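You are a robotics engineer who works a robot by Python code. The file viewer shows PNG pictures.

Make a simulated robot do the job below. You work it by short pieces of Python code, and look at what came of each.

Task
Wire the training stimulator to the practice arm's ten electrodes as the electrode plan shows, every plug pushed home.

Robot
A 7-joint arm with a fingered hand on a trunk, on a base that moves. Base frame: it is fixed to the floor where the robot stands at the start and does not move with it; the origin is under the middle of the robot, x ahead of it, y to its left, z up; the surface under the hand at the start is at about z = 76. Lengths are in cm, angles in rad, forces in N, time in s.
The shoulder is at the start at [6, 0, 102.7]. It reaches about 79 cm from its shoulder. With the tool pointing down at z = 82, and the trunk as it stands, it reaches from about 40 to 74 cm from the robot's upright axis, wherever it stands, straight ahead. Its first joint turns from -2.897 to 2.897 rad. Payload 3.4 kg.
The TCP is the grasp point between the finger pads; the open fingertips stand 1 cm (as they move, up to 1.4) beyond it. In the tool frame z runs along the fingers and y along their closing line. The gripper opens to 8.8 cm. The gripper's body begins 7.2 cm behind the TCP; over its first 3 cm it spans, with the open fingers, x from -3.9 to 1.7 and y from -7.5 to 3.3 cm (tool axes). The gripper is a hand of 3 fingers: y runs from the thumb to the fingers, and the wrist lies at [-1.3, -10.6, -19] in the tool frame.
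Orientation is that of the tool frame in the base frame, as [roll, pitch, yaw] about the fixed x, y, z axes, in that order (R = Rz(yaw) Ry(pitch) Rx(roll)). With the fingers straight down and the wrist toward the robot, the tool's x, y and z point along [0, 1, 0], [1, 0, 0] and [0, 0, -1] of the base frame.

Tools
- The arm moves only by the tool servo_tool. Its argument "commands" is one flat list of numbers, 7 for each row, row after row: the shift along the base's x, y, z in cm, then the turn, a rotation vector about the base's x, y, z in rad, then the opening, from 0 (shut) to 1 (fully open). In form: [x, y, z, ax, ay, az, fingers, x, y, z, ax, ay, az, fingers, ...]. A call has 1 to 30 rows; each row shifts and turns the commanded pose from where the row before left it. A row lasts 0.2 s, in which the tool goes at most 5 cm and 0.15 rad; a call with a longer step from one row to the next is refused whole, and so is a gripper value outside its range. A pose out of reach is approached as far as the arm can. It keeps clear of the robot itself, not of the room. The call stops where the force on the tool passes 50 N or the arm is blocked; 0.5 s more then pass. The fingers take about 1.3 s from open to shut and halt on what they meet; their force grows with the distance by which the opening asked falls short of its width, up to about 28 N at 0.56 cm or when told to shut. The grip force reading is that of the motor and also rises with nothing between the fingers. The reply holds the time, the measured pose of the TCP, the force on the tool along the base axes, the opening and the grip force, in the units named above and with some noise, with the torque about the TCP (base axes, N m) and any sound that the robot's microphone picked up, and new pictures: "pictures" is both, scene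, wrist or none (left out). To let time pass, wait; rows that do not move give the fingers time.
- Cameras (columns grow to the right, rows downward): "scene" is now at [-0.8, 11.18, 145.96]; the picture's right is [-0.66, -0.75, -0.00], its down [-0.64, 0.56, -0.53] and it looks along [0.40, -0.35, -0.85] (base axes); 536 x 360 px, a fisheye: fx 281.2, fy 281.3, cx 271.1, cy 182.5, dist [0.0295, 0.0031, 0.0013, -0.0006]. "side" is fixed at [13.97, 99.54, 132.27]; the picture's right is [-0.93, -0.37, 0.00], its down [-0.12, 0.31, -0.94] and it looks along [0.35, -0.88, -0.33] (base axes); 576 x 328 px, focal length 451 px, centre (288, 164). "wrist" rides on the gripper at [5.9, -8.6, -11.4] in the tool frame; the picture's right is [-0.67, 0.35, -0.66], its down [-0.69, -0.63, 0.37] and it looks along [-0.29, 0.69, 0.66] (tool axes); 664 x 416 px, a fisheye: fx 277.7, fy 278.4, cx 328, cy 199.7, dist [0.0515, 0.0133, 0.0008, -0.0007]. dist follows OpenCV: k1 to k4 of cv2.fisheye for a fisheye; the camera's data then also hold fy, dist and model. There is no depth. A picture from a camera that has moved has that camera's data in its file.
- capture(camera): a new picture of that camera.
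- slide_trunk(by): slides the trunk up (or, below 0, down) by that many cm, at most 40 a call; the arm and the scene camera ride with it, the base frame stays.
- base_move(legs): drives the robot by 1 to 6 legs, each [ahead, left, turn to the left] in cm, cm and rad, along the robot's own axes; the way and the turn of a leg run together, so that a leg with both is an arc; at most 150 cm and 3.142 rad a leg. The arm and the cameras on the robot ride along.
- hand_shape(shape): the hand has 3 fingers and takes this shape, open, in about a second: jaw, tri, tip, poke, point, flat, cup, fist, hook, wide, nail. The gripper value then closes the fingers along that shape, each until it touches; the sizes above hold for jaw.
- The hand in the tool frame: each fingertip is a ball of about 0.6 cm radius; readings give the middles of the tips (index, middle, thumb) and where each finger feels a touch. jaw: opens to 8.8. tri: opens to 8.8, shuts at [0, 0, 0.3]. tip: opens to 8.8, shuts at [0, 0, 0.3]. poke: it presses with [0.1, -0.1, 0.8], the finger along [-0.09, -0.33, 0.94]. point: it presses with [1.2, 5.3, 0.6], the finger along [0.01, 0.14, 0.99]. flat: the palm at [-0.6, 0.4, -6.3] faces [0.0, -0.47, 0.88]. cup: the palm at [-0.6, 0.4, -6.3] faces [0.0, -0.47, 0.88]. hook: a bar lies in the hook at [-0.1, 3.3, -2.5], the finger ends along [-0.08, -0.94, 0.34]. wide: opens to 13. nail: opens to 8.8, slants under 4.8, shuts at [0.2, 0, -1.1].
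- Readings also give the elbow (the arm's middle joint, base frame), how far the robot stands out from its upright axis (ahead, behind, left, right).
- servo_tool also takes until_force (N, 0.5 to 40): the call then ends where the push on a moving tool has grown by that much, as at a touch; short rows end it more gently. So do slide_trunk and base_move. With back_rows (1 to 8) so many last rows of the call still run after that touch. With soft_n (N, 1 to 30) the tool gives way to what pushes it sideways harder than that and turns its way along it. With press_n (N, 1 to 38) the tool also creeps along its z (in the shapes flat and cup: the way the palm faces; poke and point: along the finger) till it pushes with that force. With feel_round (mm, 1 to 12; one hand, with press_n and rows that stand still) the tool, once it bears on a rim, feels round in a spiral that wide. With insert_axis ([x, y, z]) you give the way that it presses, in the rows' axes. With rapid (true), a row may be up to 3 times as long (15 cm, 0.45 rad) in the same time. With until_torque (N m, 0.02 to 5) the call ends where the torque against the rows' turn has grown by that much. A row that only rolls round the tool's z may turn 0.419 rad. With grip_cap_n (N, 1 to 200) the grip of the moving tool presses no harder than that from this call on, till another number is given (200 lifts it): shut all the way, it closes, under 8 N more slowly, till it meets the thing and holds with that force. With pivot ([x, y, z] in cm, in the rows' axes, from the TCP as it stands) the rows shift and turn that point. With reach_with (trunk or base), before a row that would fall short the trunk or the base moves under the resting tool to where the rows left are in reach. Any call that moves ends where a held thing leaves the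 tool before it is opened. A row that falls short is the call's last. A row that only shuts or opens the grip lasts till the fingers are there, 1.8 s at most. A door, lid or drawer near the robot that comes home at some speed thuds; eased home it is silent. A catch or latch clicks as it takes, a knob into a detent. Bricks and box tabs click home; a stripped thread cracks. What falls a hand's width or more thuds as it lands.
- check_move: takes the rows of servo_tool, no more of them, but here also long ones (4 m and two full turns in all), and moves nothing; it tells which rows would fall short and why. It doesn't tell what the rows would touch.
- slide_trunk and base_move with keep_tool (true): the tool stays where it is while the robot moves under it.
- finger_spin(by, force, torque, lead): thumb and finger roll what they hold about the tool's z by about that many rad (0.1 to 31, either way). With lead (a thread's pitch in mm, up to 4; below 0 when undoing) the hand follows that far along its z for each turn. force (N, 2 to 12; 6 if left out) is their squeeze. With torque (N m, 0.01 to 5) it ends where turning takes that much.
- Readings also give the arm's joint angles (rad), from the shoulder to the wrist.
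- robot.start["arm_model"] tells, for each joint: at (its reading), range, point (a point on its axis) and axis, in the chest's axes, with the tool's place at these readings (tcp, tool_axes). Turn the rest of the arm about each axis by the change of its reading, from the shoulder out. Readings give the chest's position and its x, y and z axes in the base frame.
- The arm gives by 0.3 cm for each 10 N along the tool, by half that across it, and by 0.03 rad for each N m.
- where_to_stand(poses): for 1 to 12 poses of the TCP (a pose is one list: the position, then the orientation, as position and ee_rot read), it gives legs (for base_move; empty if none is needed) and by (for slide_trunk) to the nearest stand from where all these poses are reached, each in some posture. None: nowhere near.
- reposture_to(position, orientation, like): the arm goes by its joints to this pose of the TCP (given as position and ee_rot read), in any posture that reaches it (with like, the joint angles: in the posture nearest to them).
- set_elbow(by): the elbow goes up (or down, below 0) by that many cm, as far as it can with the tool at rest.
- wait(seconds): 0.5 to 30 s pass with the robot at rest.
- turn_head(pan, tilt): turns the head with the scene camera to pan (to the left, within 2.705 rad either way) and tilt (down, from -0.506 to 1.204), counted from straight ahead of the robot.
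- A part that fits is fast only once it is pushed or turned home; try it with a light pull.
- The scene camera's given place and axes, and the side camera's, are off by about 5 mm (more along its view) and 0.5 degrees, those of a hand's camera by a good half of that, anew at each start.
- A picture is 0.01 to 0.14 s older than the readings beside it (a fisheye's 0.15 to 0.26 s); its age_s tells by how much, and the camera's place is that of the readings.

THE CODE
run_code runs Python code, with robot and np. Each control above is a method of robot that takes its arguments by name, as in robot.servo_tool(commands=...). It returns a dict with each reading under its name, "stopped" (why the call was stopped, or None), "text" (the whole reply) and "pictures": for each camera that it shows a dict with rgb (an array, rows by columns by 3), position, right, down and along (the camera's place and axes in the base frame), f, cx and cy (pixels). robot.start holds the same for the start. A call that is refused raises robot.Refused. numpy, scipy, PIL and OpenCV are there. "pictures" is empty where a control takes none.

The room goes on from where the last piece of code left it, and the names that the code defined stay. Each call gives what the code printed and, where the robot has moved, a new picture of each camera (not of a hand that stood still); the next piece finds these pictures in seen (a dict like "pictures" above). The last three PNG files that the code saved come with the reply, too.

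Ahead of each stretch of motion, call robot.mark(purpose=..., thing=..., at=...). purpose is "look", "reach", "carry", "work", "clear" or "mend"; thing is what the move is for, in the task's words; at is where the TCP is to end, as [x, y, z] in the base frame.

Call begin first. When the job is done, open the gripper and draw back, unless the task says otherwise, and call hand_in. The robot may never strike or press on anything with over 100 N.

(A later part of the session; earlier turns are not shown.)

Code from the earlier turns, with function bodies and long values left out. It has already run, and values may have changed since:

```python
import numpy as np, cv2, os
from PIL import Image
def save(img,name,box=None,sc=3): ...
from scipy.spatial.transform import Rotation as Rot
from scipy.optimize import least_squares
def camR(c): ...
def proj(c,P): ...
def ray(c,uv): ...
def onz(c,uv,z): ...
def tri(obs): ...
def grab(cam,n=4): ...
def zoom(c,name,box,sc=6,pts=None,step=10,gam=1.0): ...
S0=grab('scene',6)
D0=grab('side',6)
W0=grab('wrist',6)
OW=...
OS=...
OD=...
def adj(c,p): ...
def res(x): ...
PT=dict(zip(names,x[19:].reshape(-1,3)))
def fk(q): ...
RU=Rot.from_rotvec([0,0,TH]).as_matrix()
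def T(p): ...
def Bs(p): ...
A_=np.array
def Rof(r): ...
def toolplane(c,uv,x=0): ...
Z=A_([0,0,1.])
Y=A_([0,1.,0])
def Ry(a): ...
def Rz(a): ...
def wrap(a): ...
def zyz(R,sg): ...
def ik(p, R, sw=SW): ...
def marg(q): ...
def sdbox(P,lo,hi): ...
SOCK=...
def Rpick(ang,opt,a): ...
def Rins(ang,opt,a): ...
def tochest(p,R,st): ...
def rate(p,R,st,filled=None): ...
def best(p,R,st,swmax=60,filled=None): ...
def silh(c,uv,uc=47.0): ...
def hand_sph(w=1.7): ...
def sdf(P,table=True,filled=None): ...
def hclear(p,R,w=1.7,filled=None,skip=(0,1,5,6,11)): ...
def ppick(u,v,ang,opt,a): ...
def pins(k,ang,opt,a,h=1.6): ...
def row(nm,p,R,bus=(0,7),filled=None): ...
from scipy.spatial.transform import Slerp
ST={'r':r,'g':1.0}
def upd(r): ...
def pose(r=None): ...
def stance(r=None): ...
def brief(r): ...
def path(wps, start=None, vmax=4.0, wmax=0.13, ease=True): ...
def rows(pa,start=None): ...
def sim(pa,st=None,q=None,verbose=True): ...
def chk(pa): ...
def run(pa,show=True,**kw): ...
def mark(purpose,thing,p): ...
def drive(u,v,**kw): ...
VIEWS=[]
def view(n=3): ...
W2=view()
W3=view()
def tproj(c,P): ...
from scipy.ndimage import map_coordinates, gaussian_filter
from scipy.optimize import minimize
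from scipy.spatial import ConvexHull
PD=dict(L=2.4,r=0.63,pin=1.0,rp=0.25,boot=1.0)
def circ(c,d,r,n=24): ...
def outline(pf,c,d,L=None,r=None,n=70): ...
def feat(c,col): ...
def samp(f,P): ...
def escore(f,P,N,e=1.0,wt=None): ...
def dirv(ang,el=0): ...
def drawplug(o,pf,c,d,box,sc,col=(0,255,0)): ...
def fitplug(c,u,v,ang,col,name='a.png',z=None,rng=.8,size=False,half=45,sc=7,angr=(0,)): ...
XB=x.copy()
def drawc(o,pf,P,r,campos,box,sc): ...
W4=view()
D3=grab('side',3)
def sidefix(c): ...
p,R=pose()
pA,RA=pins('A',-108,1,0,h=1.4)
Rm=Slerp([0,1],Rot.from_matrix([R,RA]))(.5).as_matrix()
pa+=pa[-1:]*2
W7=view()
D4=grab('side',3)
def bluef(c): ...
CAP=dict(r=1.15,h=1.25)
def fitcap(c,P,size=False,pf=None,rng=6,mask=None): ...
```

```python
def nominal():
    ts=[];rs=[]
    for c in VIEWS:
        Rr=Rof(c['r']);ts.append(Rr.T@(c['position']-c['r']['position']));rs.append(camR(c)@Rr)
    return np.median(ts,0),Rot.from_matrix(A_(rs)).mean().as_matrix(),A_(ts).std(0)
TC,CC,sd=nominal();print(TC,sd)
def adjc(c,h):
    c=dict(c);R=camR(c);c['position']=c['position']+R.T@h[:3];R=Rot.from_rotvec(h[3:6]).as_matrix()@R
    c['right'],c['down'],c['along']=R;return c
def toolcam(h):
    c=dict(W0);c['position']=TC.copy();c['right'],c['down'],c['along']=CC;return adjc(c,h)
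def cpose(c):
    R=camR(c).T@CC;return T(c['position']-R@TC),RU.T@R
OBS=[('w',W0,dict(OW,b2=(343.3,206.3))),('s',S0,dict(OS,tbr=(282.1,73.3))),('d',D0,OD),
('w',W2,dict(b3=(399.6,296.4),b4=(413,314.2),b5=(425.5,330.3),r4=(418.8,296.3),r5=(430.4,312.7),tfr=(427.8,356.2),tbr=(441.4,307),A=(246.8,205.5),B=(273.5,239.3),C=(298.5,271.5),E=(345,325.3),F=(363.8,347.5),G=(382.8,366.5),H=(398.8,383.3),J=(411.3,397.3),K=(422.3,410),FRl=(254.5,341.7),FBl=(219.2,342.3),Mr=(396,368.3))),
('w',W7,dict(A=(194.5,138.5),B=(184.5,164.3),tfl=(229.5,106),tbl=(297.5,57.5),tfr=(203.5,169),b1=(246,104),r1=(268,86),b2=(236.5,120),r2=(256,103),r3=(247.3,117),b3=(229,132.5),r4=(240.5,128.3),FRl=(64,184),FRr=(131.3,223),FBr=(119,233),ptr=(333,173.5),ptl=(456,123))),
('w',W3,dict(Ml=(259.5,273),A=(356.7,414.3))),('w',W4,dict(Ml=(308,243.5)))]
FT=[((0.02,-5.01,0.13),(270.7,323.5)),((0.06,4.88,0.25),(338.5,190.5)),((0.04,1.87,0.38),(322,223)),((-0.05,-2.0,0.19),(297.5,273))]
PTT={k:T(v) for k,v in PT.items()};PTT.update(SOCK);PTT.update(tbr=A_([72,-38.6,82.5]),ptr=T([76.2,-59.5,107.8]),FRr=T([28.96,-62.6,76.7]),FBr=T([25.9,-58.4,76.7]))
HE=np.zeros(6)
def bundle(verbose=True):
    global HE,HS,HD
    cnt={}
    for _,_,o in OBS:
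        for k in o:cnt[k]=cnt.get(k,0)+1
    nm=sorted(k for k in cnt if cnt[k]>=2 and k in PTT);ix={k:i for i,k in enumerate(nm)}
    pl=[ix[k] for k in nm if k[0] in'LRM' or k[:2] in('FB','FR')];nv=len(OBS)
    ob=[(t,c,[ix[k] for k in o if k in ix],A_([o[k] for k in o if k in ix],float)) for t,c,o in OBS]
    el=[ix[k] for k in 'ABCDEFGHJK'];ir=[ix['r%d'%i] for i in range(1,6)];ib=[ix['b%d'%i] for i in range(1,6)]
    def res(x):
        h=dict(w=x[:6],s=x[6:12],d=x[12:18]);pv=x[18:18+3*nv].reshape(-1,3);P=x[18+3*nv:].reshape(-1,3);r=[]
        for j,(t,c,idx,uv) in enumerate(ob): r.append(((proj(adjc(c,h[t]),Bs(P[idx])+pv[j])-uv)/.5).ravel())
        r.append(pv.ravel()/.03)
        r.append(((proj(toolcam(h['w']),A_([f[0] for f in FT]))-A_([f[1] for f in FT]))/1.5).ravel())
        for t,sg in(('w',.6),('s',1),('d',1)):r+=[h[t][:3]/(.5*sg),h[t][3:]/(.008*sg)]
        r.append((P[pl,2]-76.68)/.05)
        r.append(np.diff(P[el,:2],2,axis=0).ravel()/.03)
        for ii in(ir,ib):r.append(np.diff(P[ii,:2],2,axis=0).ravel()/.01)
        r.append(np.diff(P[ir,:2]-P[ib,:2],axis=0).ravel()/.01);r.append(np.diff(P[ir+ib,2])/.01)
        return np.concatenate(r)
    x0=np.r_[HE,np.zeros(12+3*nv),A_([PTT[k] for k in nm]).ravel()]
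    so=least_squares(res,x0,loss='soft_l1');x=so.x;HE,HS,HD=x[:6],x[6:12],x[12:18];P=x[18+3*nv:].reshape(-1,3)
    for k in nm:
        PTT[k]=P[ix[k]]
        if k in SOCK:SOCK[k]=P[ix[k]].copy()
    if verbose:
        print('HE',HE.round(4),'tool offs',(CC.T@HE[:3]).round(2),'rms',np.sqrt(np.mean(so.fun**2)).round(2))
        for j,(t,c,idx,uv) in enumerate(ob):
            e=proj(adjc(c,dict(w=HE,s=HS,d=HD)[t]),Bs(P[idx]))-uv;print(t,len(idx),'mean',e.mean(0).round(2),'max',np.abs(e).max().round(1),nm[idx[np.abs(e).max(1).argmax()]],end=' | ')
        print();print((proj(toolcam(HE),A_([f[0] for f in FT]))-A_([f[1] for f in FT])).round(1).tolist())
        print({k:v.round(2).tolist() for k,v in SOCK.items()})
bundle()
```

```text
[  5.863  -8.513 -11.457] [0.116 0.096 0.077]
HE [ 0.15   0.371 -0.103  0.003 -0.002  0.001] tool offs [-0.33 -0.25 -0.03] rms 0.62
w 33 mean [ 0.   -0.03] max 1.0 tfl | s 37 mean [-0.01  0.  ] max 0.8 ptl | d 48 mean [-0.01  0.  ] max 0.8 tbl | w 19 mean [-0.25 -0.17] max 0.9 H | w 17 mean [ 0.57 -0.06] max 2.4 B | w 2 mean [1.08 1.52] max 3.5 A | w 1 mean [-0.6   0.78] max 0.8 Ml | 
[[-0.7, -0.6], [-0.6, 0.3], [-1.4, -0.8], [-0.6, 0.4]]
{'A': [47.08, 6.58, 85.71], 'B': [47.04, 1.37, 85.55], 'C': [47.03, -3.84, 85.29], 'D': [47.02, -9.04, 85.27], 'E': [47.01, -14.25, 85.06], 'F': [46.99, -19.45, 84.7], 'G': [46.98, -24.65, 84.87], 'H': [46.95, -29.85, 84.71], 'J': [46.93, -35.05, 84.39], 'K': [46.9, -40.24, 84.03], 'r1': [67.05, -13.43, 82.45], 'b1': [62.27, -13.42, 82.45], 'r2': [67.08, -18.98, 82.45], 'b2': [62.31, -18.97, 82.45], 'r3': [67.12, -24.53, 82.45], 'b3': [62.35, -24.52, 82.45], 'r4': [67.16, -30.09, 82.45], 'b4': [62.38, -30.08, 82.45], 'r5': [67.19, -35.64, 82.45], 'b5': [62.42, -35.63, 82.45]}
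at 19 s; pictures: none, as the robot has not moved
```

```python
def wfix(c):return adjc(c,HE)
def view(n=1):
    c=grab('wrist',n);c['r']=ST['r'];VIEWS.append(c);return wfix(c)
def pinhull(pf,F,d):
    tipc=F+d*(PD['pin']-PD['rp']);P=[circ(F,d,PD['rp'])]
    for a in np.radians([0,30,60,85]):P.append(circ(tipc+d*PD['rp']*np.sin(a),d,PD['rp']*np.cos(a)))
    uv=pf(np.vstack(P));h=uv[ConvexHull(uv).vertices];h=np.vstack([h,h[:1]])
    sl=np.r_[0,np.cumsum(np.linalg.norm(np.diff(h,axis=0),axis=1))];t=np.linspace(0,sl[-1],40,endpoint=False)
    P=np.stack([np.interp(t,sl,h[:,k]) for k in range(2)],1);tg=np.roll(P,-1,0)-np.roll(P,1,0);tg/=np.linalg.norm(tg,axis=1)[:,None]
    return P,np.stack([tg[:,1],-tg[:,0]],1)
def drawplug(o,pf,c,d,box,sc,col=(0,255,0)):
    def dr(P,closed=True): cv2.polylines(o,[np.round((P-A_(box[:2]))*sc*16).astype(np.int32)],closed,col,1,cv2.LINE_AA,4)
    F=c+d*PD['L']/2;dr(outline(pf,c,d)[0]);dr(pinhull(pf,F,d)[0]);dr(pf(circ(F,d,PD['r'])))
p,R=pose()
pa=path([(SOCK['A']+Z*3.5-RA@A_([0,-.1,.3]),RA,0)],vmax=2);pa+=pa[-1:]*2
r=run(pa)
W8=view()
print(cpose(VIEWS[-1])[0],pose()[0])
for c in VIEWS:print((cpose(c)[0]-pose(c['r'])[0]).round(2),end=' ')
zoom(W8,'a.png',(240,170,340,280),9,gam=.7,pts=tproj(W8,[SOCK['A']]))
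```

```text
t 20.0 stop: None | p [47.46  6.84 89.27] F [-0.9 -0.4  0.1] Tq [0.01 0.01 0.  ] w 0.46 gf 15.9 q [-1.15  1.48 -1.14  1.92 -0.45  0.77  0.66]
    {'mean force': [0.2, 0.05, -0.36], 'fingertips': [[0.08, 0.8, 0.43], [-0.63, -0.2, -4.88], [0.03, -1.0, 0.2]], 'touch': [[0.01, 0.64, 0.44], None, [-0.07, -0.69, 0.18]], "joints allow a turn about the tool's z of": [0.698, -2.443]}
[47.344  6.778 89.076] [47.457  6.84  89.27 ]
[ 0.    0.01 -0.02] [-0.07 -0.14  0.15] [ 0.    0.07 -0.08] [-0.01  0.17  0.06] [-0.12 -0.07  0.07] [ 0.21 -0.17 -0.02] [ 0.04  0.   -0.02] [-0.11 -0.06 -0.19]
at 20 s; pictures: scene, wrist, side, a.png
```

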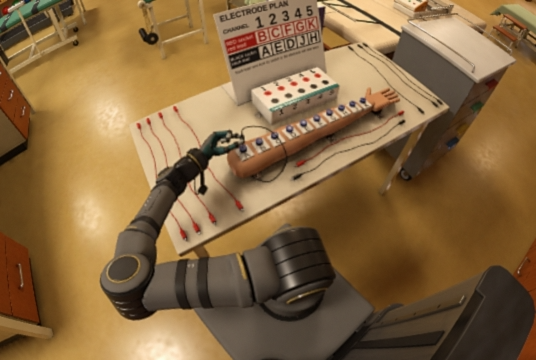

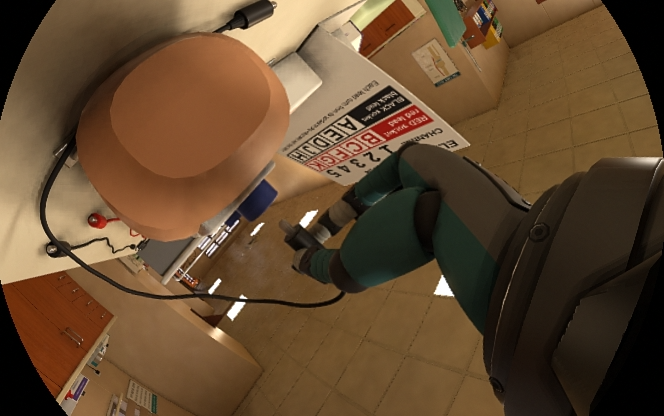

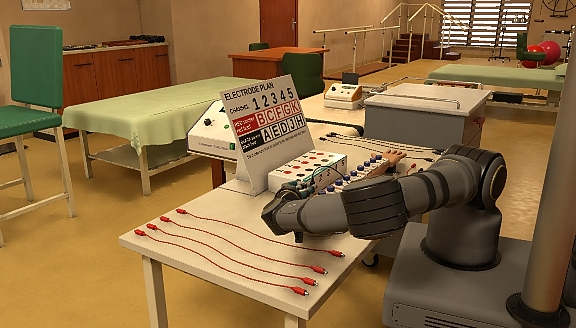

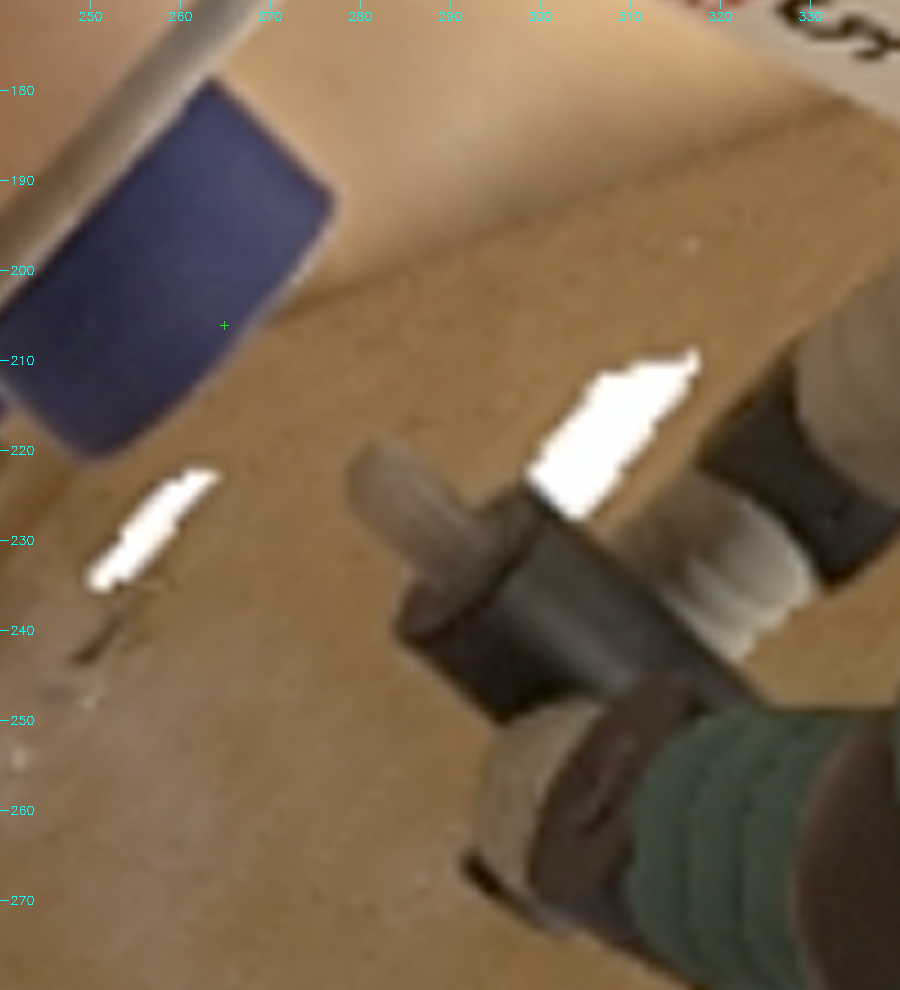

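```python
def fkpose(r):
    pc,Rc,_,_=fk(A_(r['joint angles']));Rch=A_(r['chest axes']).T;return T(r['chest position']+Rch@pc),RU.T@Rch@Rc
for c in VIEWS:
    f=fkpose(c['r']);print('read-fk',(pose(c['r'])[0]-f[0]).round(2),'cam-fk',(cpose(c)[0]-f[0]).round(2),Rot.from_matrix(pose(c['r'])[1]@f[1].T).as_rotvec().round(3),Rot.from_matrix(cpose(c)[1]@f[1].T).as_rotvec().round(3))
def pd_from(x): return dirv(0)*0+A_([np.cos(x[0])*np.cos(x[1]),np.sin(x[1]),np.sin(x[0])*np.cos(x[1])])
def fithand(c,opt,a,col,name='a.png',s0=1.4,init=None,box=(250,195,340,305),sc=8,pts=None,ft=None):
    # plug in the tool frame: pinch point g, pitch, yaw, s = distance pinch->front face
    tc=toolcam(HE);pf=lambda P:proj(tc,P);im=np.asarray(c['rgb'],float)
    ft=A_(ft if ft is not None else ST['r']['fingertips']);g0=(ft[0]+ft[2])/2;g0[1]+=0.03
    th=pf(A_([ft[2],ft[2]+[0,-.45,-1.3],[.3,-1.9,-3.9]]));thr=A_([13.5,18,24])
    lab=cv2.cvtColor((im/255).astype(np.float32),cv2.COLOR_RGB2LAB)
    pit0=np.radians(a if opt==1 else 180-a)
    def geo(x):
        d=pd_from(x[:2]);n=np.cross(Y,d);n/=np.linalg.norm(n);m=np.cross(d,n);g=g0+n*x[3]+m*x[4];return g+d*x[2],d
    def vis(P):
        dd=np.min([np.linalg.norm(P-(th[i]*(1-t)+th[i+1]*t),axis=1)-(thr[i]*(1-t)+thr[i+1]*t) for i in(0,1) for t in(0,.33,.66,1)],0);return np.clip(dd/2,0,1)
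    def cost(x,L,f,e):
        F,d=geo(x);P,N=outline(pf,F-d*PD['L']/2,d,n=90);w=vis(P);P2,N2=pinhull(pf,F,d);fc=pf(F)[0];ax=pf(F+d)[0]-fc
        w2=vis(P2)*np.clip(((P2-fc)@ax)/(ax@ax)*4-.8,0,1)
        cd=lambda P,N:np.sqrt(sum((samp(L[k],P-e*N)-samp(L[k],P+e*N))**2 for k in range(3)))
        sc_=(w*(np.tanh(cd(P,N)/18)*.6+.6*(samp(f,P-e*N)-samp(f,P+e*N)))).sum()+.8*(w2*np.tanh(cd(P2,N2)/14)).sum()
        pr=((x[0]-pit0)/.2)**2+(x[1]/.2)**2+((x[2]-s0)/.4)**2+(x[3]/.2)**2+(x[4]/.12)**2
        return -sc_+.6*pr
    f0=feat(c,col) if col=='r' else np.clip((105-im.max(-1))/45,0,1)
    lv=[([gaussian_filter(lab[...,k],sg) for k in range(3)],gaussian_filter(f0,sg),e) for sg,e in((1.3,2),(.5,1))];outs=[]
    for x in ([A_(init,float)] if init is not None else [A_([pit0+dp,dy,s0+ds,0,0]) for dp in(-.12,.12) for dy in(-.15,.15) for ds in(-.2,.2)]):
        for L,f,e in lv:
            o=minimize(cost,x,args=(L,f,e),method='Nelder-Mead',options=dict(initial_simplex=np.vstack([x,x+np.diag([.08,.08,.12,.1,.08])*e/2]),xatol=3e-3,fatol=1e-2));x=o.x
        outs.append((o.fun,x))
    outs.sort(key=lambda t:t[0]);x=outs[0][1];F,d=geo(x)
    o=zoom(c,None,box,sc,gam=.65,pts=pts);drawplug(o,pf,F-d*PD['L']/2,d,box,sc)
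    if name:Image.fromarray(o).save(name)
    print('inhand pitch %.1f yaw %.1f s %.2f n %.2f m %.2f'%(*np.degrees(x[:2]),*x[2:]),'tip',(F+d*PD['pin']).round(2),'scores',[round(t[0],1) for t in outs[:4]])
    return F,d
for c in (VIEWS[4],VIEWS[5],VIEWS[7]):F,d=fithand(c,1,0,'b',ft=c['r']['fingertips'],name='a.png' if c is VIEWS[7] else 'b.png')
```

```text
read-fk [-0.05  0.03  0.07] cam-fk [-0.05  0.04  0.06] [-0.001 -0.002 -0.001] [ 0.    -0.002 -0.001]
read-fk [-0.18  0.08 -0.04] cam-fk [-0.25 -0.06  0.11] [-0.002 -0.002  0.002] [-0.002 -0.     0.002]
read-fk [-0.2  -0.03  0.04] cam-fk [-0.2   0.03 -0.03] [0.003 0.    0.001] [-0.001  0.001  0.002]
read-fk [-0.11 -0.18  0.06] cam-fk [-0.13 -0.01  0.11] [-0.002 -0.002  0.002] [-0.001 -0.002  0.001]
read-fk [-0.02  0.08  0.06] cam-fk [-0.14  0.01  0.14] [-0.002 -0.001  0.002] [-0.001 -0.002  0.002]
read-fk [-0.19  0.14  0.01] cam-fk [ 0.01 -0.03 -0.02] [ 0.001 -0.002  0.001] [ 0.002 -0.002  0.001]
read-fk [-0.22  0.02 -0.05] cam-fk [-0.18  0.02 -0.07] [ 0.002 -0.001 -0.001] [ 0.002 -0.001  0.   ]
read-fk [-0.02  0.06  0.14] cam-fk [-0.14 -0.   -0.05] [-0.001 -0.004  0.002] [ 0.    -0.001 -0.001]
inhand pitch 3.4 yaw 9.3 s 1.22 n -0.03 m 0.01 tip [2.36 0.15 0.47] scores [np.float64(-51.5), np.float64(-51.5), np.float64(-51.5), np.float64(-51.5)]
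inhand pitch -1.9 yaw -13.0 s 1.22 n -0.08 m -0.02 tip [ 2.1  -0.69  0.29] scores [np.float64(-57.6), np.float64(-57.6), np.float64(-57.6), np.float64(-57.6)]
inhand pitch -6.0 yaw -4.8 s 1.25 n -0.09 m -0.05 tip [ 2.29 -0.31  0.17] scores [np.float64(-38.9), np.float64(-38.9), np.float64(-38.8), np.float64(-38.8)]
at 20 s; pictures: b.png, a.png
```

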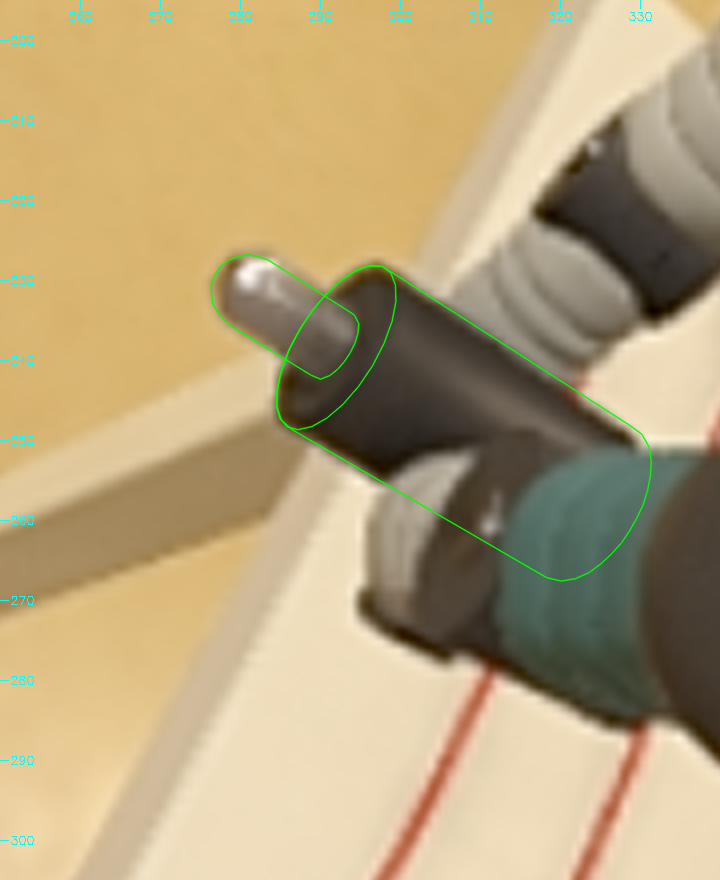

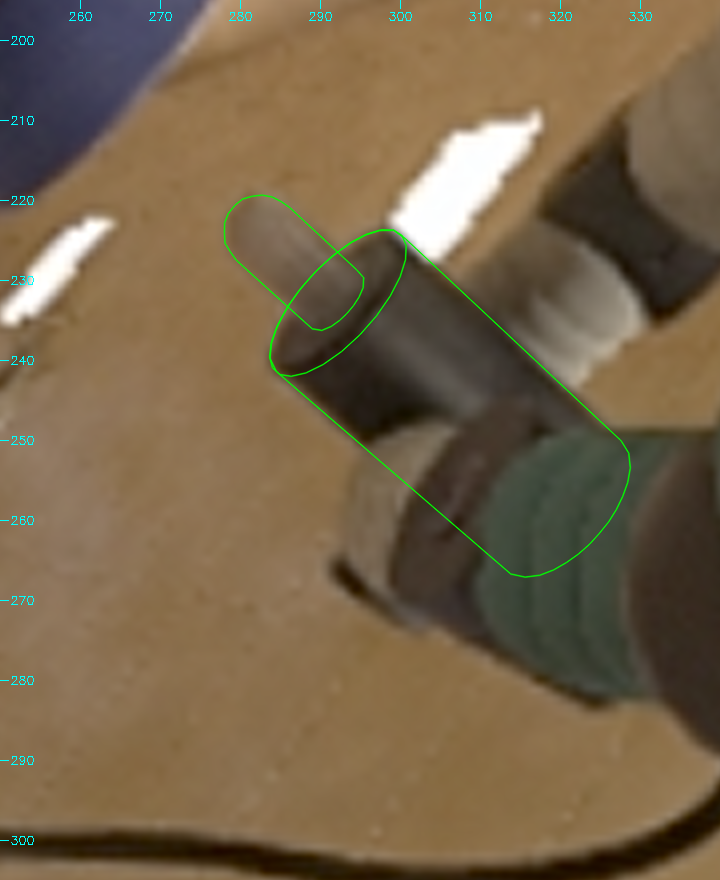

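```python
for i in range(3):
    r=upd(robot.wait(seconds=.5));print(r['t'],r['fingertips'],r['grip_width'],r['grasp_force'],pose()[0].round(2),fkpose(r)[0].round(2))
    c=view();F,d=fithand(c,1,0,'b',name='a.png',s0=1.25)
```

```text
20.5 [[0.08, 0.8, 0.43], [-0.63, -0.2, -4.88], [0.03, -1.0, 0.2]] 0.46 15.5 [47.49  6.86 89.28] [47.55  6.84 89.1 ]
inhand pitch -5.8 yaw -4.8 s 1.24 n -0.10 m -0.04 tip [ 2.29 -0.3   0.19] scores [np.float64(-40.0), np.float64(-40.0), np.float64(-40.0), np.float64(-40.0)]
21.0 [[0.08, 0.8, 0.43], [-0.63, -0.2, -4.88], [0.03, -1.0, 0.2]] 0.46 15.7 [47.49  6.86 89.28] [47.55  6.84 89.11]
inhand pitch -6.0 yaw -5.0 s 1.25 n -0.09 m -0.04 tip [ 2.29 -0.31  0.17] scores [np.float64(-40.4), np.float64(-40.4), np.float64(-40.4), np.float64(-40.4)]
21.5 [[0.08, 0.8, 0.43], [-0.63, -0.2, -4.88], [0.03, -1.0, 0.2]] 0.46 16.0 [47.49  6.86 89.28] [47.55  6.84 89.11]
inhand pitch -6.5 yaw -5.4 s 1.25 n -0.10 m -0.04 tip [ 2.29 -0.32  0.16] scores [np.float64(-37.0), np.float64(-37.0), np.float64(-37.0), np.float64(-37.0)]
at 22 s; pictures: scene, wrist, side, a.png
```

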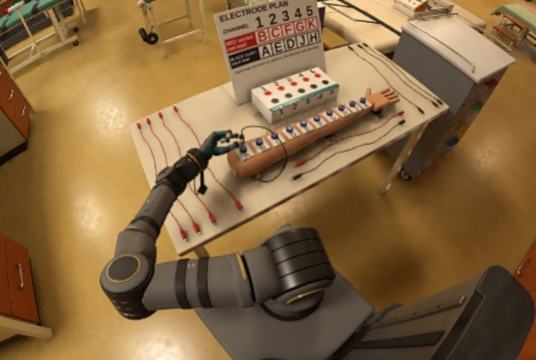

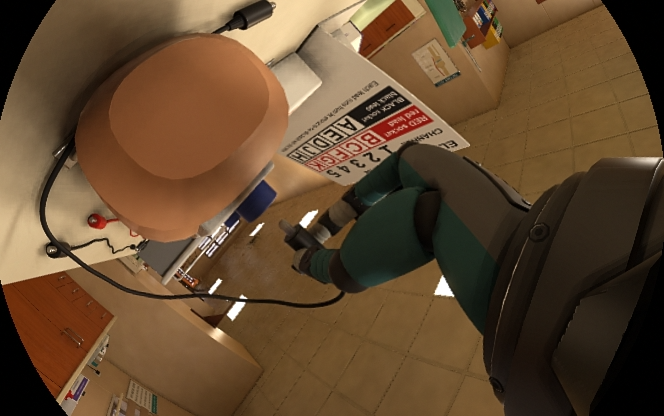

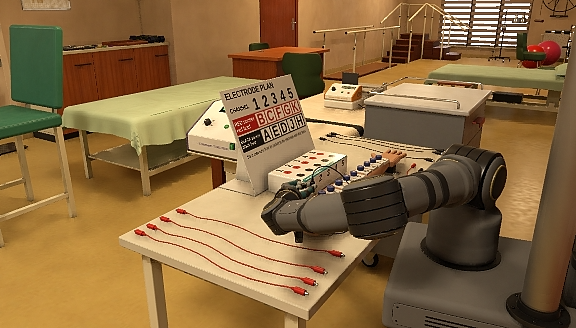

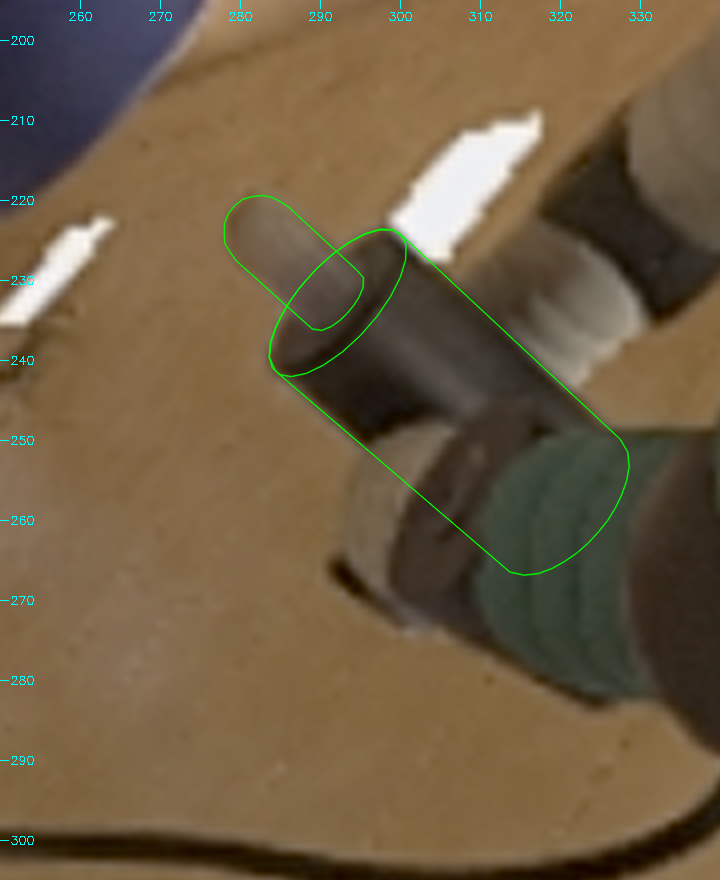

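```python
def est(c=None):
    r=ST['r'];a=pose(r);f=fkpose(r);ps=[a[0],f[0]+A_([-.13,0,.03])];Rs=[a[1],f[1]]
    if c is not None and c['r'] is r: b=cpose(c);ps.append(b[0]);Rs.append(b[1])
    return np.mean(ps,0),Rot.from_matrix(A_(Rs)).mean().as_matrix()
def sock_in_tool(k,uv=None):
    p,R=est(VIEWS[-1]);S=R.T@(SOCK[k]-p)
    if uv is not None:
        tc=toolcam(HE);dd=ray(tc,uv);S2=tc['position']+dd*((S-tc['position'])@dd);print('sock px pred',proj(tc,S)[0].round(1),'seen',np.round(uv,1),'shift',(R@(S2-S)).round(2));S=S2
    return p+R@S,p,R
def aim(k,F,d,uv=None,h=.3,gain=.8):
    S,p,R=sock_in_tool(k,uv);tip=F+d*PD['pin'];dw=R@d;ax=np.cross(dw,-Z);an=np.arcsin(np.linalg.norm(ax));R2=Rot.from_rotvec(ax/np.linalg.norm(ax)*an*gain).as_matrix()@R
    print('tip-socket',(p+R@tip-S).round(2),'lean deg',np.degrees(an).round(1))
    return (p,R),S+Z*h-R2@tip,R2
def runrel(start,wps,vmax=1.5,hold=0,show=True,wmax=.1,**kw):
    pa=path(wps,start=start,vmax=vmax,wmax=wmax,ease=False);pa+=pa[-1:]*hold;rw=rows(pa,start)
    r=upd(robot.servo_tool(commands=rw.ravel().tolist(),**kw));ST['g']=rw[-1,6]
    if show:brief(r)
    return r
def down(dz,step=.2,g=0,show=True,**kw):
    n=int(np.ceil(abs(dz)/step));r=upd(robot.servo_tool(commands=[0,0,-dz/n,0,0,0,g]*n,**kw))
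    if show:brief(r)
    return r
st0,p2,R2=aim('A',F,d,uv=(263.7,206.9))
mark('work','black plug into electrode A',p2-Z*1.3)
r=runrel(st0,[(p2,R2,0)],vmax=.6)
print('target',p2.round(2),'home z',(p2[2]-1.3).round(2))
r=down(1.5,until_force=4)
c=view();F,d=fithand(c,1,0,'b',s0=1.25,pts=tproj(c,[SOCK['A']]))
```

```text
sock px pred [262.4 206.1] seen [263.7 206.9] shift [0.01 0.02 0.08]
tip-socket [-0.03  0.17  1.09] lean deg 8.2
t 22.5 stop: None | p [47.36  7.   88.32] F [-0.3 -0.2  0.5] Tq [ 0.03 -0.   -0.02] w 0.46 gf 16.1 q [-1.16  1.6  -1.13  1.87 -0.42  0.83  0.71]
    {'fingertips': [[0.08, 0.8, 0.43], [-0.63, -0.2, -4.88], [0.03, -1.0, 0.2]], 'touch': [[0.0, 0.6, 0.38], None, [-0.03, -0.68, 0.25]], "joints allow a turn about the tool's z of": [0.524, -2.443]}
target [47.34  6.9  88.37] home z 87.07
t 24.3 stop: stopped in row 7: the force on the tool changed by as much as was asked; the commanded pose now lies on the row's line, as far along as the tool got | p [47.31  7.13 87.61] F [-0.5  0.6  0.5] Tq [ 0.01 -0.01 -0.03] w 0.45 gf 16.0 q [-1.16  1.62 -1.11  1.85 -0.42  0.84  0.72]
    {'fingertips': [[0.08, 0.8, 0.43], [-0.63, -0.2, -4.88], [-0.14, -1.02, 0.23]], 'touch': [[-0.05, 0.54, 0.46], None, [-0.01, -0.64, 0.19]], "joints allow a turn about the tool's z of": [0.524, -2.618], 'stopped in row 7': "the force on the tool changed by as much as was asked; the commanded pose now lies on the row's line, as far along as the tool got"}
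inhand pitch 4.9 yaw 0.8 s 1.28 n -0.01 m -0.09 tip [ 2.24 -0.13  0.53] scores [np.float64(-30.3), np.float64(-30.3), np.float64(-30.3), np.float64(-30.3)]
at 24 s; pictures: scene, wrist, side, a.png
```

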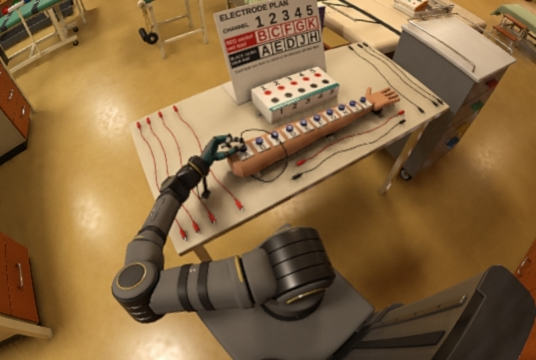

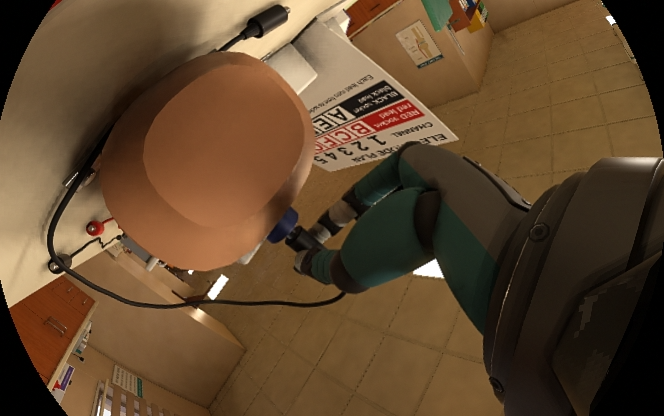

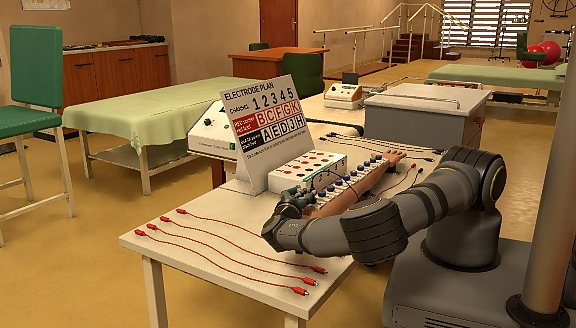

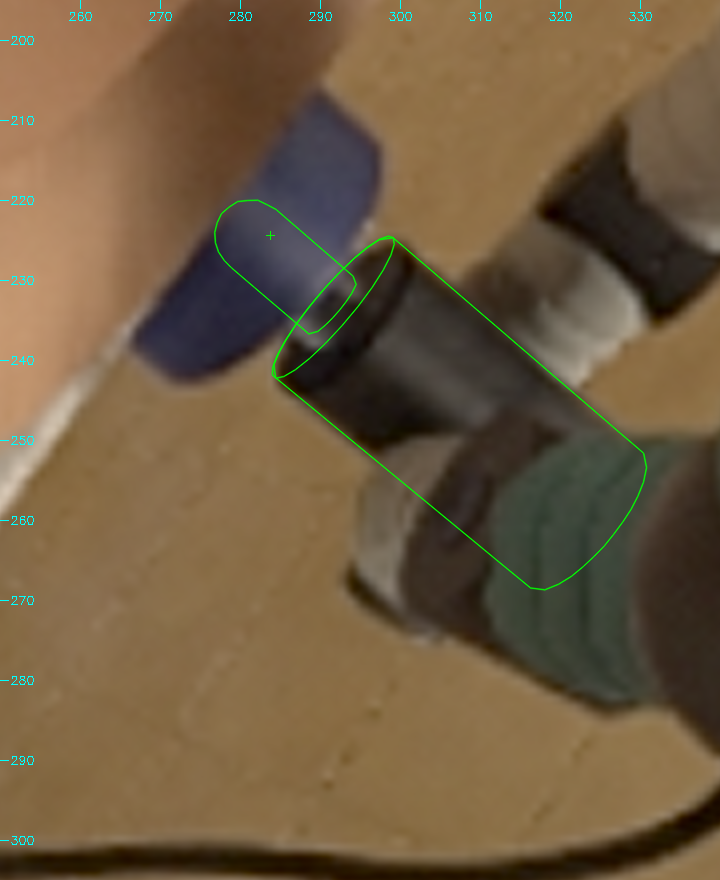

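```python
r=down(0.9,step=.15,until_force=14);print(r['text'][-400:])
c=view();F,d=fithand(c,1,0,'b',s0=1.25,pts=tproj(c,[SOCK['A']]))
```

```text
t 25.9 stop: None | p [47.2   6.96 86.92] F [0.4 0.6 8.3] Tq [-0.03 -0.02 -0.02] w 0.49 gf 15.7 q [-1.15  1.64 -1.1   1.84 -0.41  0.85  0.74]
    {'fingertips': [[0.08, 0.8, 0.43], [-0.63, -0.2, -4.88], [-0.14, -1.02, 0.23]], 'touch': [[-0.02, 0.66, 0.39], None, [-0.08, -0.65, 0.18]], "joints allow a turn about the tool's z of": [0.524, -2.443], 'heard': 'snap'}
.84, -0.414, 0.85, 0.735]
elbow: [24.79, 36.7, 99.39]
joints allow a turn about the tool's z of: [0.524, -2.443]
trunk travel left (down, up): [-49.8, 9.2]
robot x, y, heading: [5.44, 14.15, -0.0]
stands out: [49.0, 27.1, 29.4, 28.1]
chest position: [5.15, 14.65, 102.64]
chest axes: [[1.0, -0.0017, 0.0006], [0.0017, 1.0, -0.0012], [-0.0006, 0.0012, 1.0]]
head pan, tilt: [-0.721, 1.014]
heard: snap
inhand pitch 9.2 yaw 1.2 s 1.52 n -0.00 m -0.04 tip [ 2.46 -0.06  0.74] scores [np.float64(-24.8), np.float64(-24.8), np.float64(-24.8), np.float64(-24.8)]
at 26 s; pictures: scene, wrist, side, a.png
```

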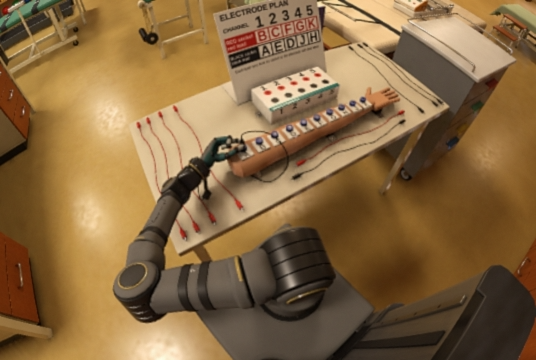

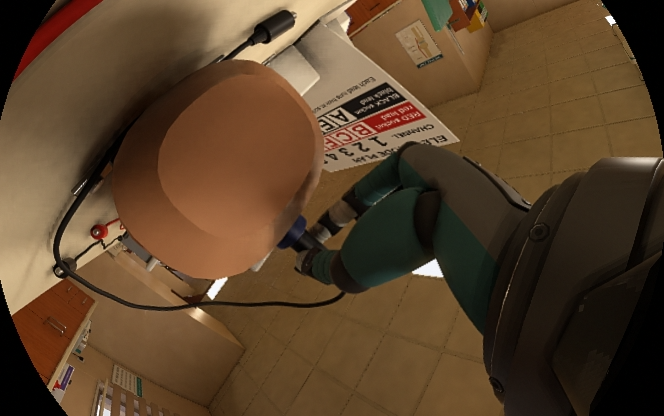

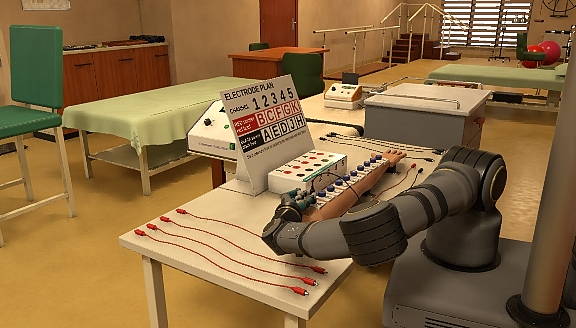

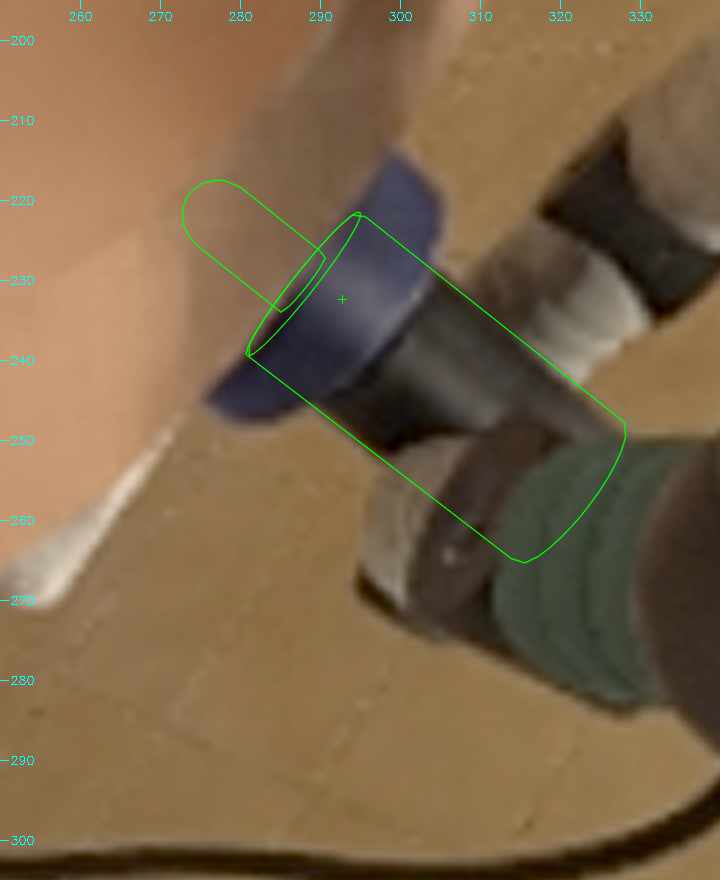

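```python
r=upd(robot.servo_tool(commands=[0,0,.2,0,0,0,0]+[0,0,0,0,0,0,0]*2));brief(r)
r=upd(robot.servo_tool(commands=[0,0,.06,0,0,0,0]*3+[0,0,0,0,0,0,0]*2,until_force=3));brief(r)
c=view();zoom(c,'a.png',(250,195,340,305),6,gam=.65,pts=tproj(c,[SOCK['A']]))
fitplug(c,55.5,7.5,0,'b',name='b.png',rng=1.6,angr=(-20,0,20),half=50,sc=6)
```

```text
t 26.7 stop: None | p [47.22  6.97 86.94] F [ 0.4 -0.3  5. ] Tq [0.02 0.02 0.  ] w 0.5 gf 15.9 q [-1.15  1.63 -1.1   1.84 -0.41  0.85  0.73]
    {'mean force': [0.16, 0.14, 6.67], 'fingertips': [[0.08, 0.8, 0.43], [-0.63, -0.2, -4.88], [-0.14, -1.02, 0.23]], 'touch': [[-0.05, 0.6, 0.36], None, [0.04, -0.71, 0.18]], "joints allow a turn about the tool's z of": [0.524, -2.443]}
t 27.9 stop: None | p [47.31  7.03 87.12] F [-0.4  0.3  1.1] Tq [ 0.04 -0.    0.01] w 0.45 gf 15.9 q [-1.15  1.63 -1.1   1.84 -0.41  0.85  0.73]
    {'mean force': [-0.6, 0.23, 2.17], 'fingertips': [[0.08, 0.8, 0.43], [-0.63, -0.2, -4.88], [0.06, -1.13, 0.2]], 'touch': [[0.04, 0.55, 0.36], None, [0.15, -0.67, 0.36]], "joints allow a turn about the tool's z of": [0.524, -2.443]}
plug [55.77  6.62] ang 3.5 [] score 0.51
at 28 s; pictures: scene, wrist, side, a.png, b.png
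```

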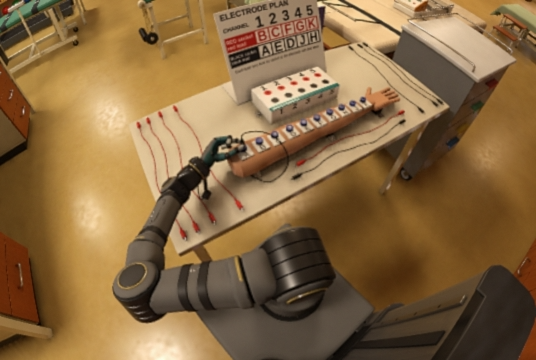

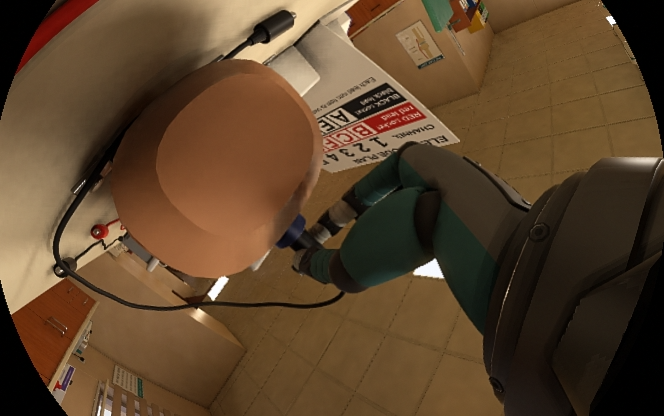

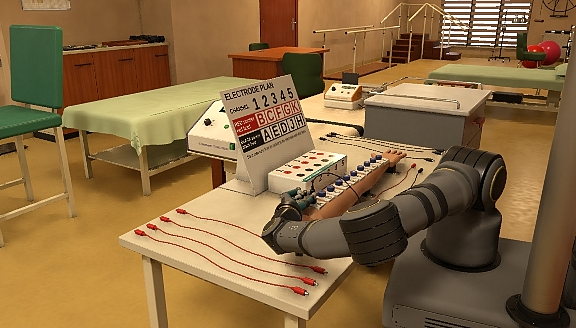

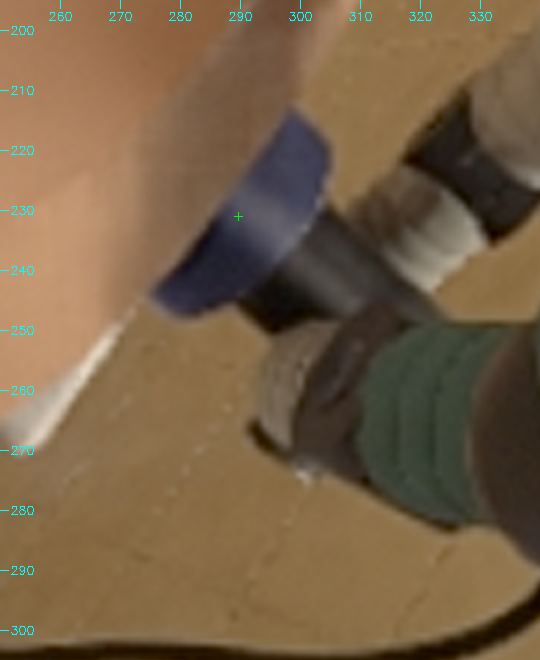

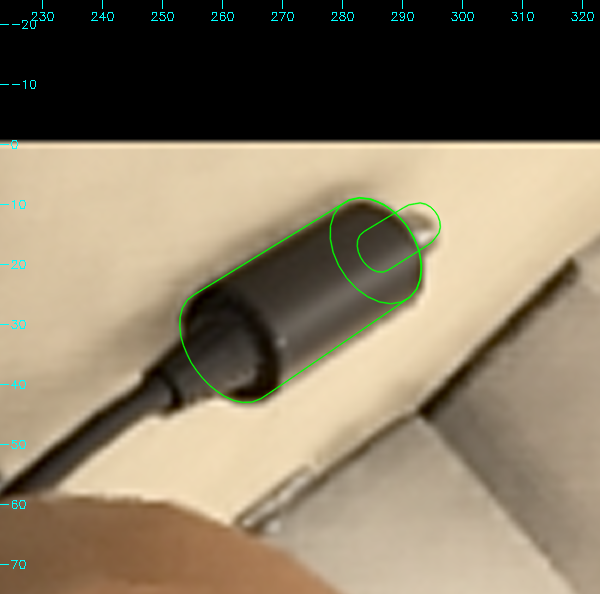

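```python
r=upd(robot.servo_tool(commands=[0,0,.08,0,0,0,0]*4+[0,0,0,0,0,0,0]*2,until_force=5));brief(r)
FILLED=['A']
for opt in(1,-1):print(opt,[(a,hclear(*ppick(55.6,6.62,3.5,opt,a))) for a in(0,10,15,20,25,30)])
st=stance()
for a in(12,16):
  for ang in(-135,-120,-105,-90):
    pp=pins('b1',ang,1,a,1.3);print(a,ang,hclear(*pp),best(*pp,st))
print(best(*ppick(55.6,6.62,3.5,1,14),st))
```

```text
t 29.6 stop: stopped in row 6: the force on the tool changed by as much as was asked; the commanded pose now lies on the row's line, as far along as the tool got | p [47.34  7.01 87.23] F [-1.7 -0.2 -1.7] Tq [0.01 0.02 0.03] w 0.48 gf 15.6 q [-1.15  1.62 -1.1   1.85 -0.42  0.85  0.73]
    {'mean force': [-1.51, -0.41, -5.4], 'fingertips': [[0.08, 0.8, 0.43], [-0.63, -0.2, -4.88], [0.2, -1.07, 0.24]], 'touch': [[0.23, 0.54, 0.28], None, [0.2, -0.68, 0.29]], "joints allow a turn about the tool's z of": [0.524, -2.618], 'stopped in row 6': "the force on the tool changed by as much as was asked; the commanded pose now lies on the row's line, as far along as the tool got"}
1 [(0, (np.float64(1.9), 10)), (10, (np.float64(1.1), 9)), (15, (np.float64(0.5), 9)), (20, (np.float64(-0.1), 9)), (25, (np.float64(-0.7), 9)), (30, (np.float64(-1.3), 9))]
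-1 [(0, (np.float64(2.4), 3)), (10, (np.float64(0.5), 17)), (15, (np.float64(-0.3), 17)), (20, (np.float64(-0.9), 17)), (25, (np.float64(-1.0), 17)), (30, (np.float64(-1.4), 17))]
12 -135 (np.float64(0.6), 7) (-1, None)
12 -120 (np.float64(0.6), 7) (np.float64(0.4000406315083893), array([ 0.074,  1.553, -0.756,  0.67 , -0.782,  1.026,  0.557]))
12 -105 (np.float64(0.6), 7) (np.float64(0.27773802226061955), array([-0.097,  1.365, -0.77 ,  1.203, -1.212,  0.657,  0.972]))
12 -90 (np.float64(-0.8), 17) (np.float64(-0.06712997618293581), array([-0.145,  1.27 , -0.786,  1.497, -1.967,  0.543,  1.64 ]))
16 -135 (np.float64(0.8), 7) (-1, None)
16 -120 (np.float64(0.8), 7) (np.float64(0.5918896840786871), array([ 0.109,  1.462, -0.597,  0.738, -0.924,  1.012,  0.616]))
16 -105 (np.float64(0.8), 7) (np.float64(0.3889945428694059), array([-0.016,  1.262, -0.623,  1.23 , -1.349,  0.682,  1.007]))
16 -90 (np.float64(-0.7), 17) (np.float64(-0.016293190860777785), array([-0.27 ,  1.394, -1.012,  1.512, -1.951,  0.317,  1.863]))
(np.float64(0.775851439147681), array([-0.703,  1.255, -1.109,  1.79 ,  0.752,  0.5  ,  1.248]))
at 30 s; pictures: scene, wrist, side
```

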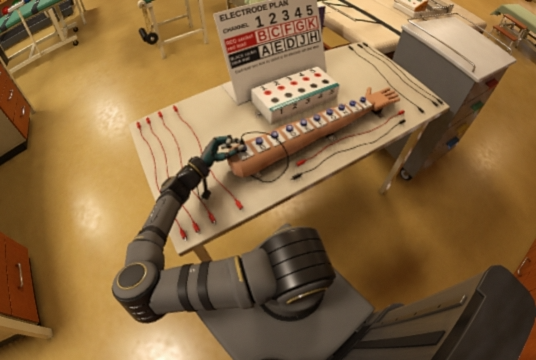

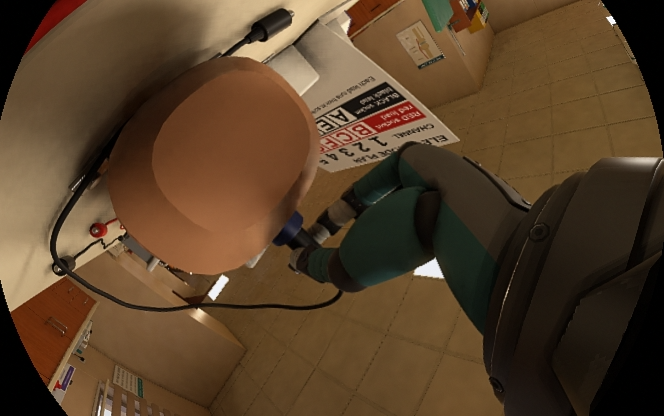

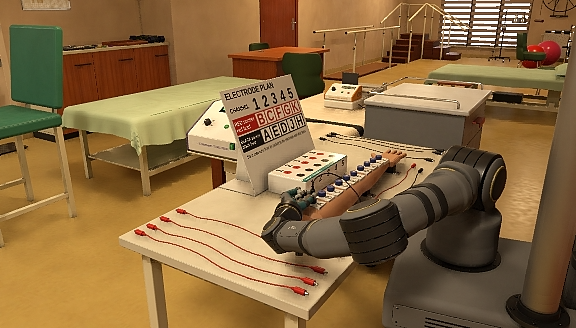

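```python
def release(thing,back=4,g=.3):
    p,R=pose();mark('clear',thing,p-R[:,2]*back)
    r=upd(robot.servo_tool(commands=[0,0,-.05,0,0,0,g]));ST['g']=g;print('released w',r['grip_width'],r.get('heard'),r.get('touch'))
release('black plug in electrode A')
p,R=pose();pP,RP=ppick(55.5,6.62,3.5,1,15);pP[2]+=.05
Rm=Slerp([0,1],Rot.from_matrix([R,RP]))(.45).as_matrix()
pa=path([(p-R[:,2]*4+Z*1,R,.3),(A_([55,13,92]),Rm,.3),(pP+A_([2,0,9]),RP,.3),(pP+A_([1,0,5]),RP,.3)]);pa+=pa[-1:];sim(pa);chk(pa)
mark('reach','second plug of the black lead',pP)
r=run(pa);c=view()
uva=fitplug(c,55.7,6.62,3.5,'b',half=50,sc=6)
```

```text
released w 2.39 None None
  n=20 margin 0.48 dq 0.11 hand 1.5 (row 0) forearm 6.0 wristR 38 sw -74..-40 qend [-0.58  0.92 -0.94  1.79  0.07  0.48  1.68]
  check: every row is in reach
t 35.9 stop: None | p [56.38  6.53 81.9 ] F [ 0.3  0.1 -0.3] Tq [-0.02  0.01  0.  ] w 2.39 gf 0.1 q [-0.7   1.09 -1.13  1.8   0.52  0.53  1.35]
    {'fingertips': [[-0.01, 1.97, 0.38], [-0.67, -0.34, -4.05], [0.01, -1.99, 0.32]], "joints allow a turn about the tool's z of": [2.094, -6.283]}
plug [55.15  7.32] ang -0.6 [] score 0.26
at 36 s; pictures: scene, wrist, side, a.png
```

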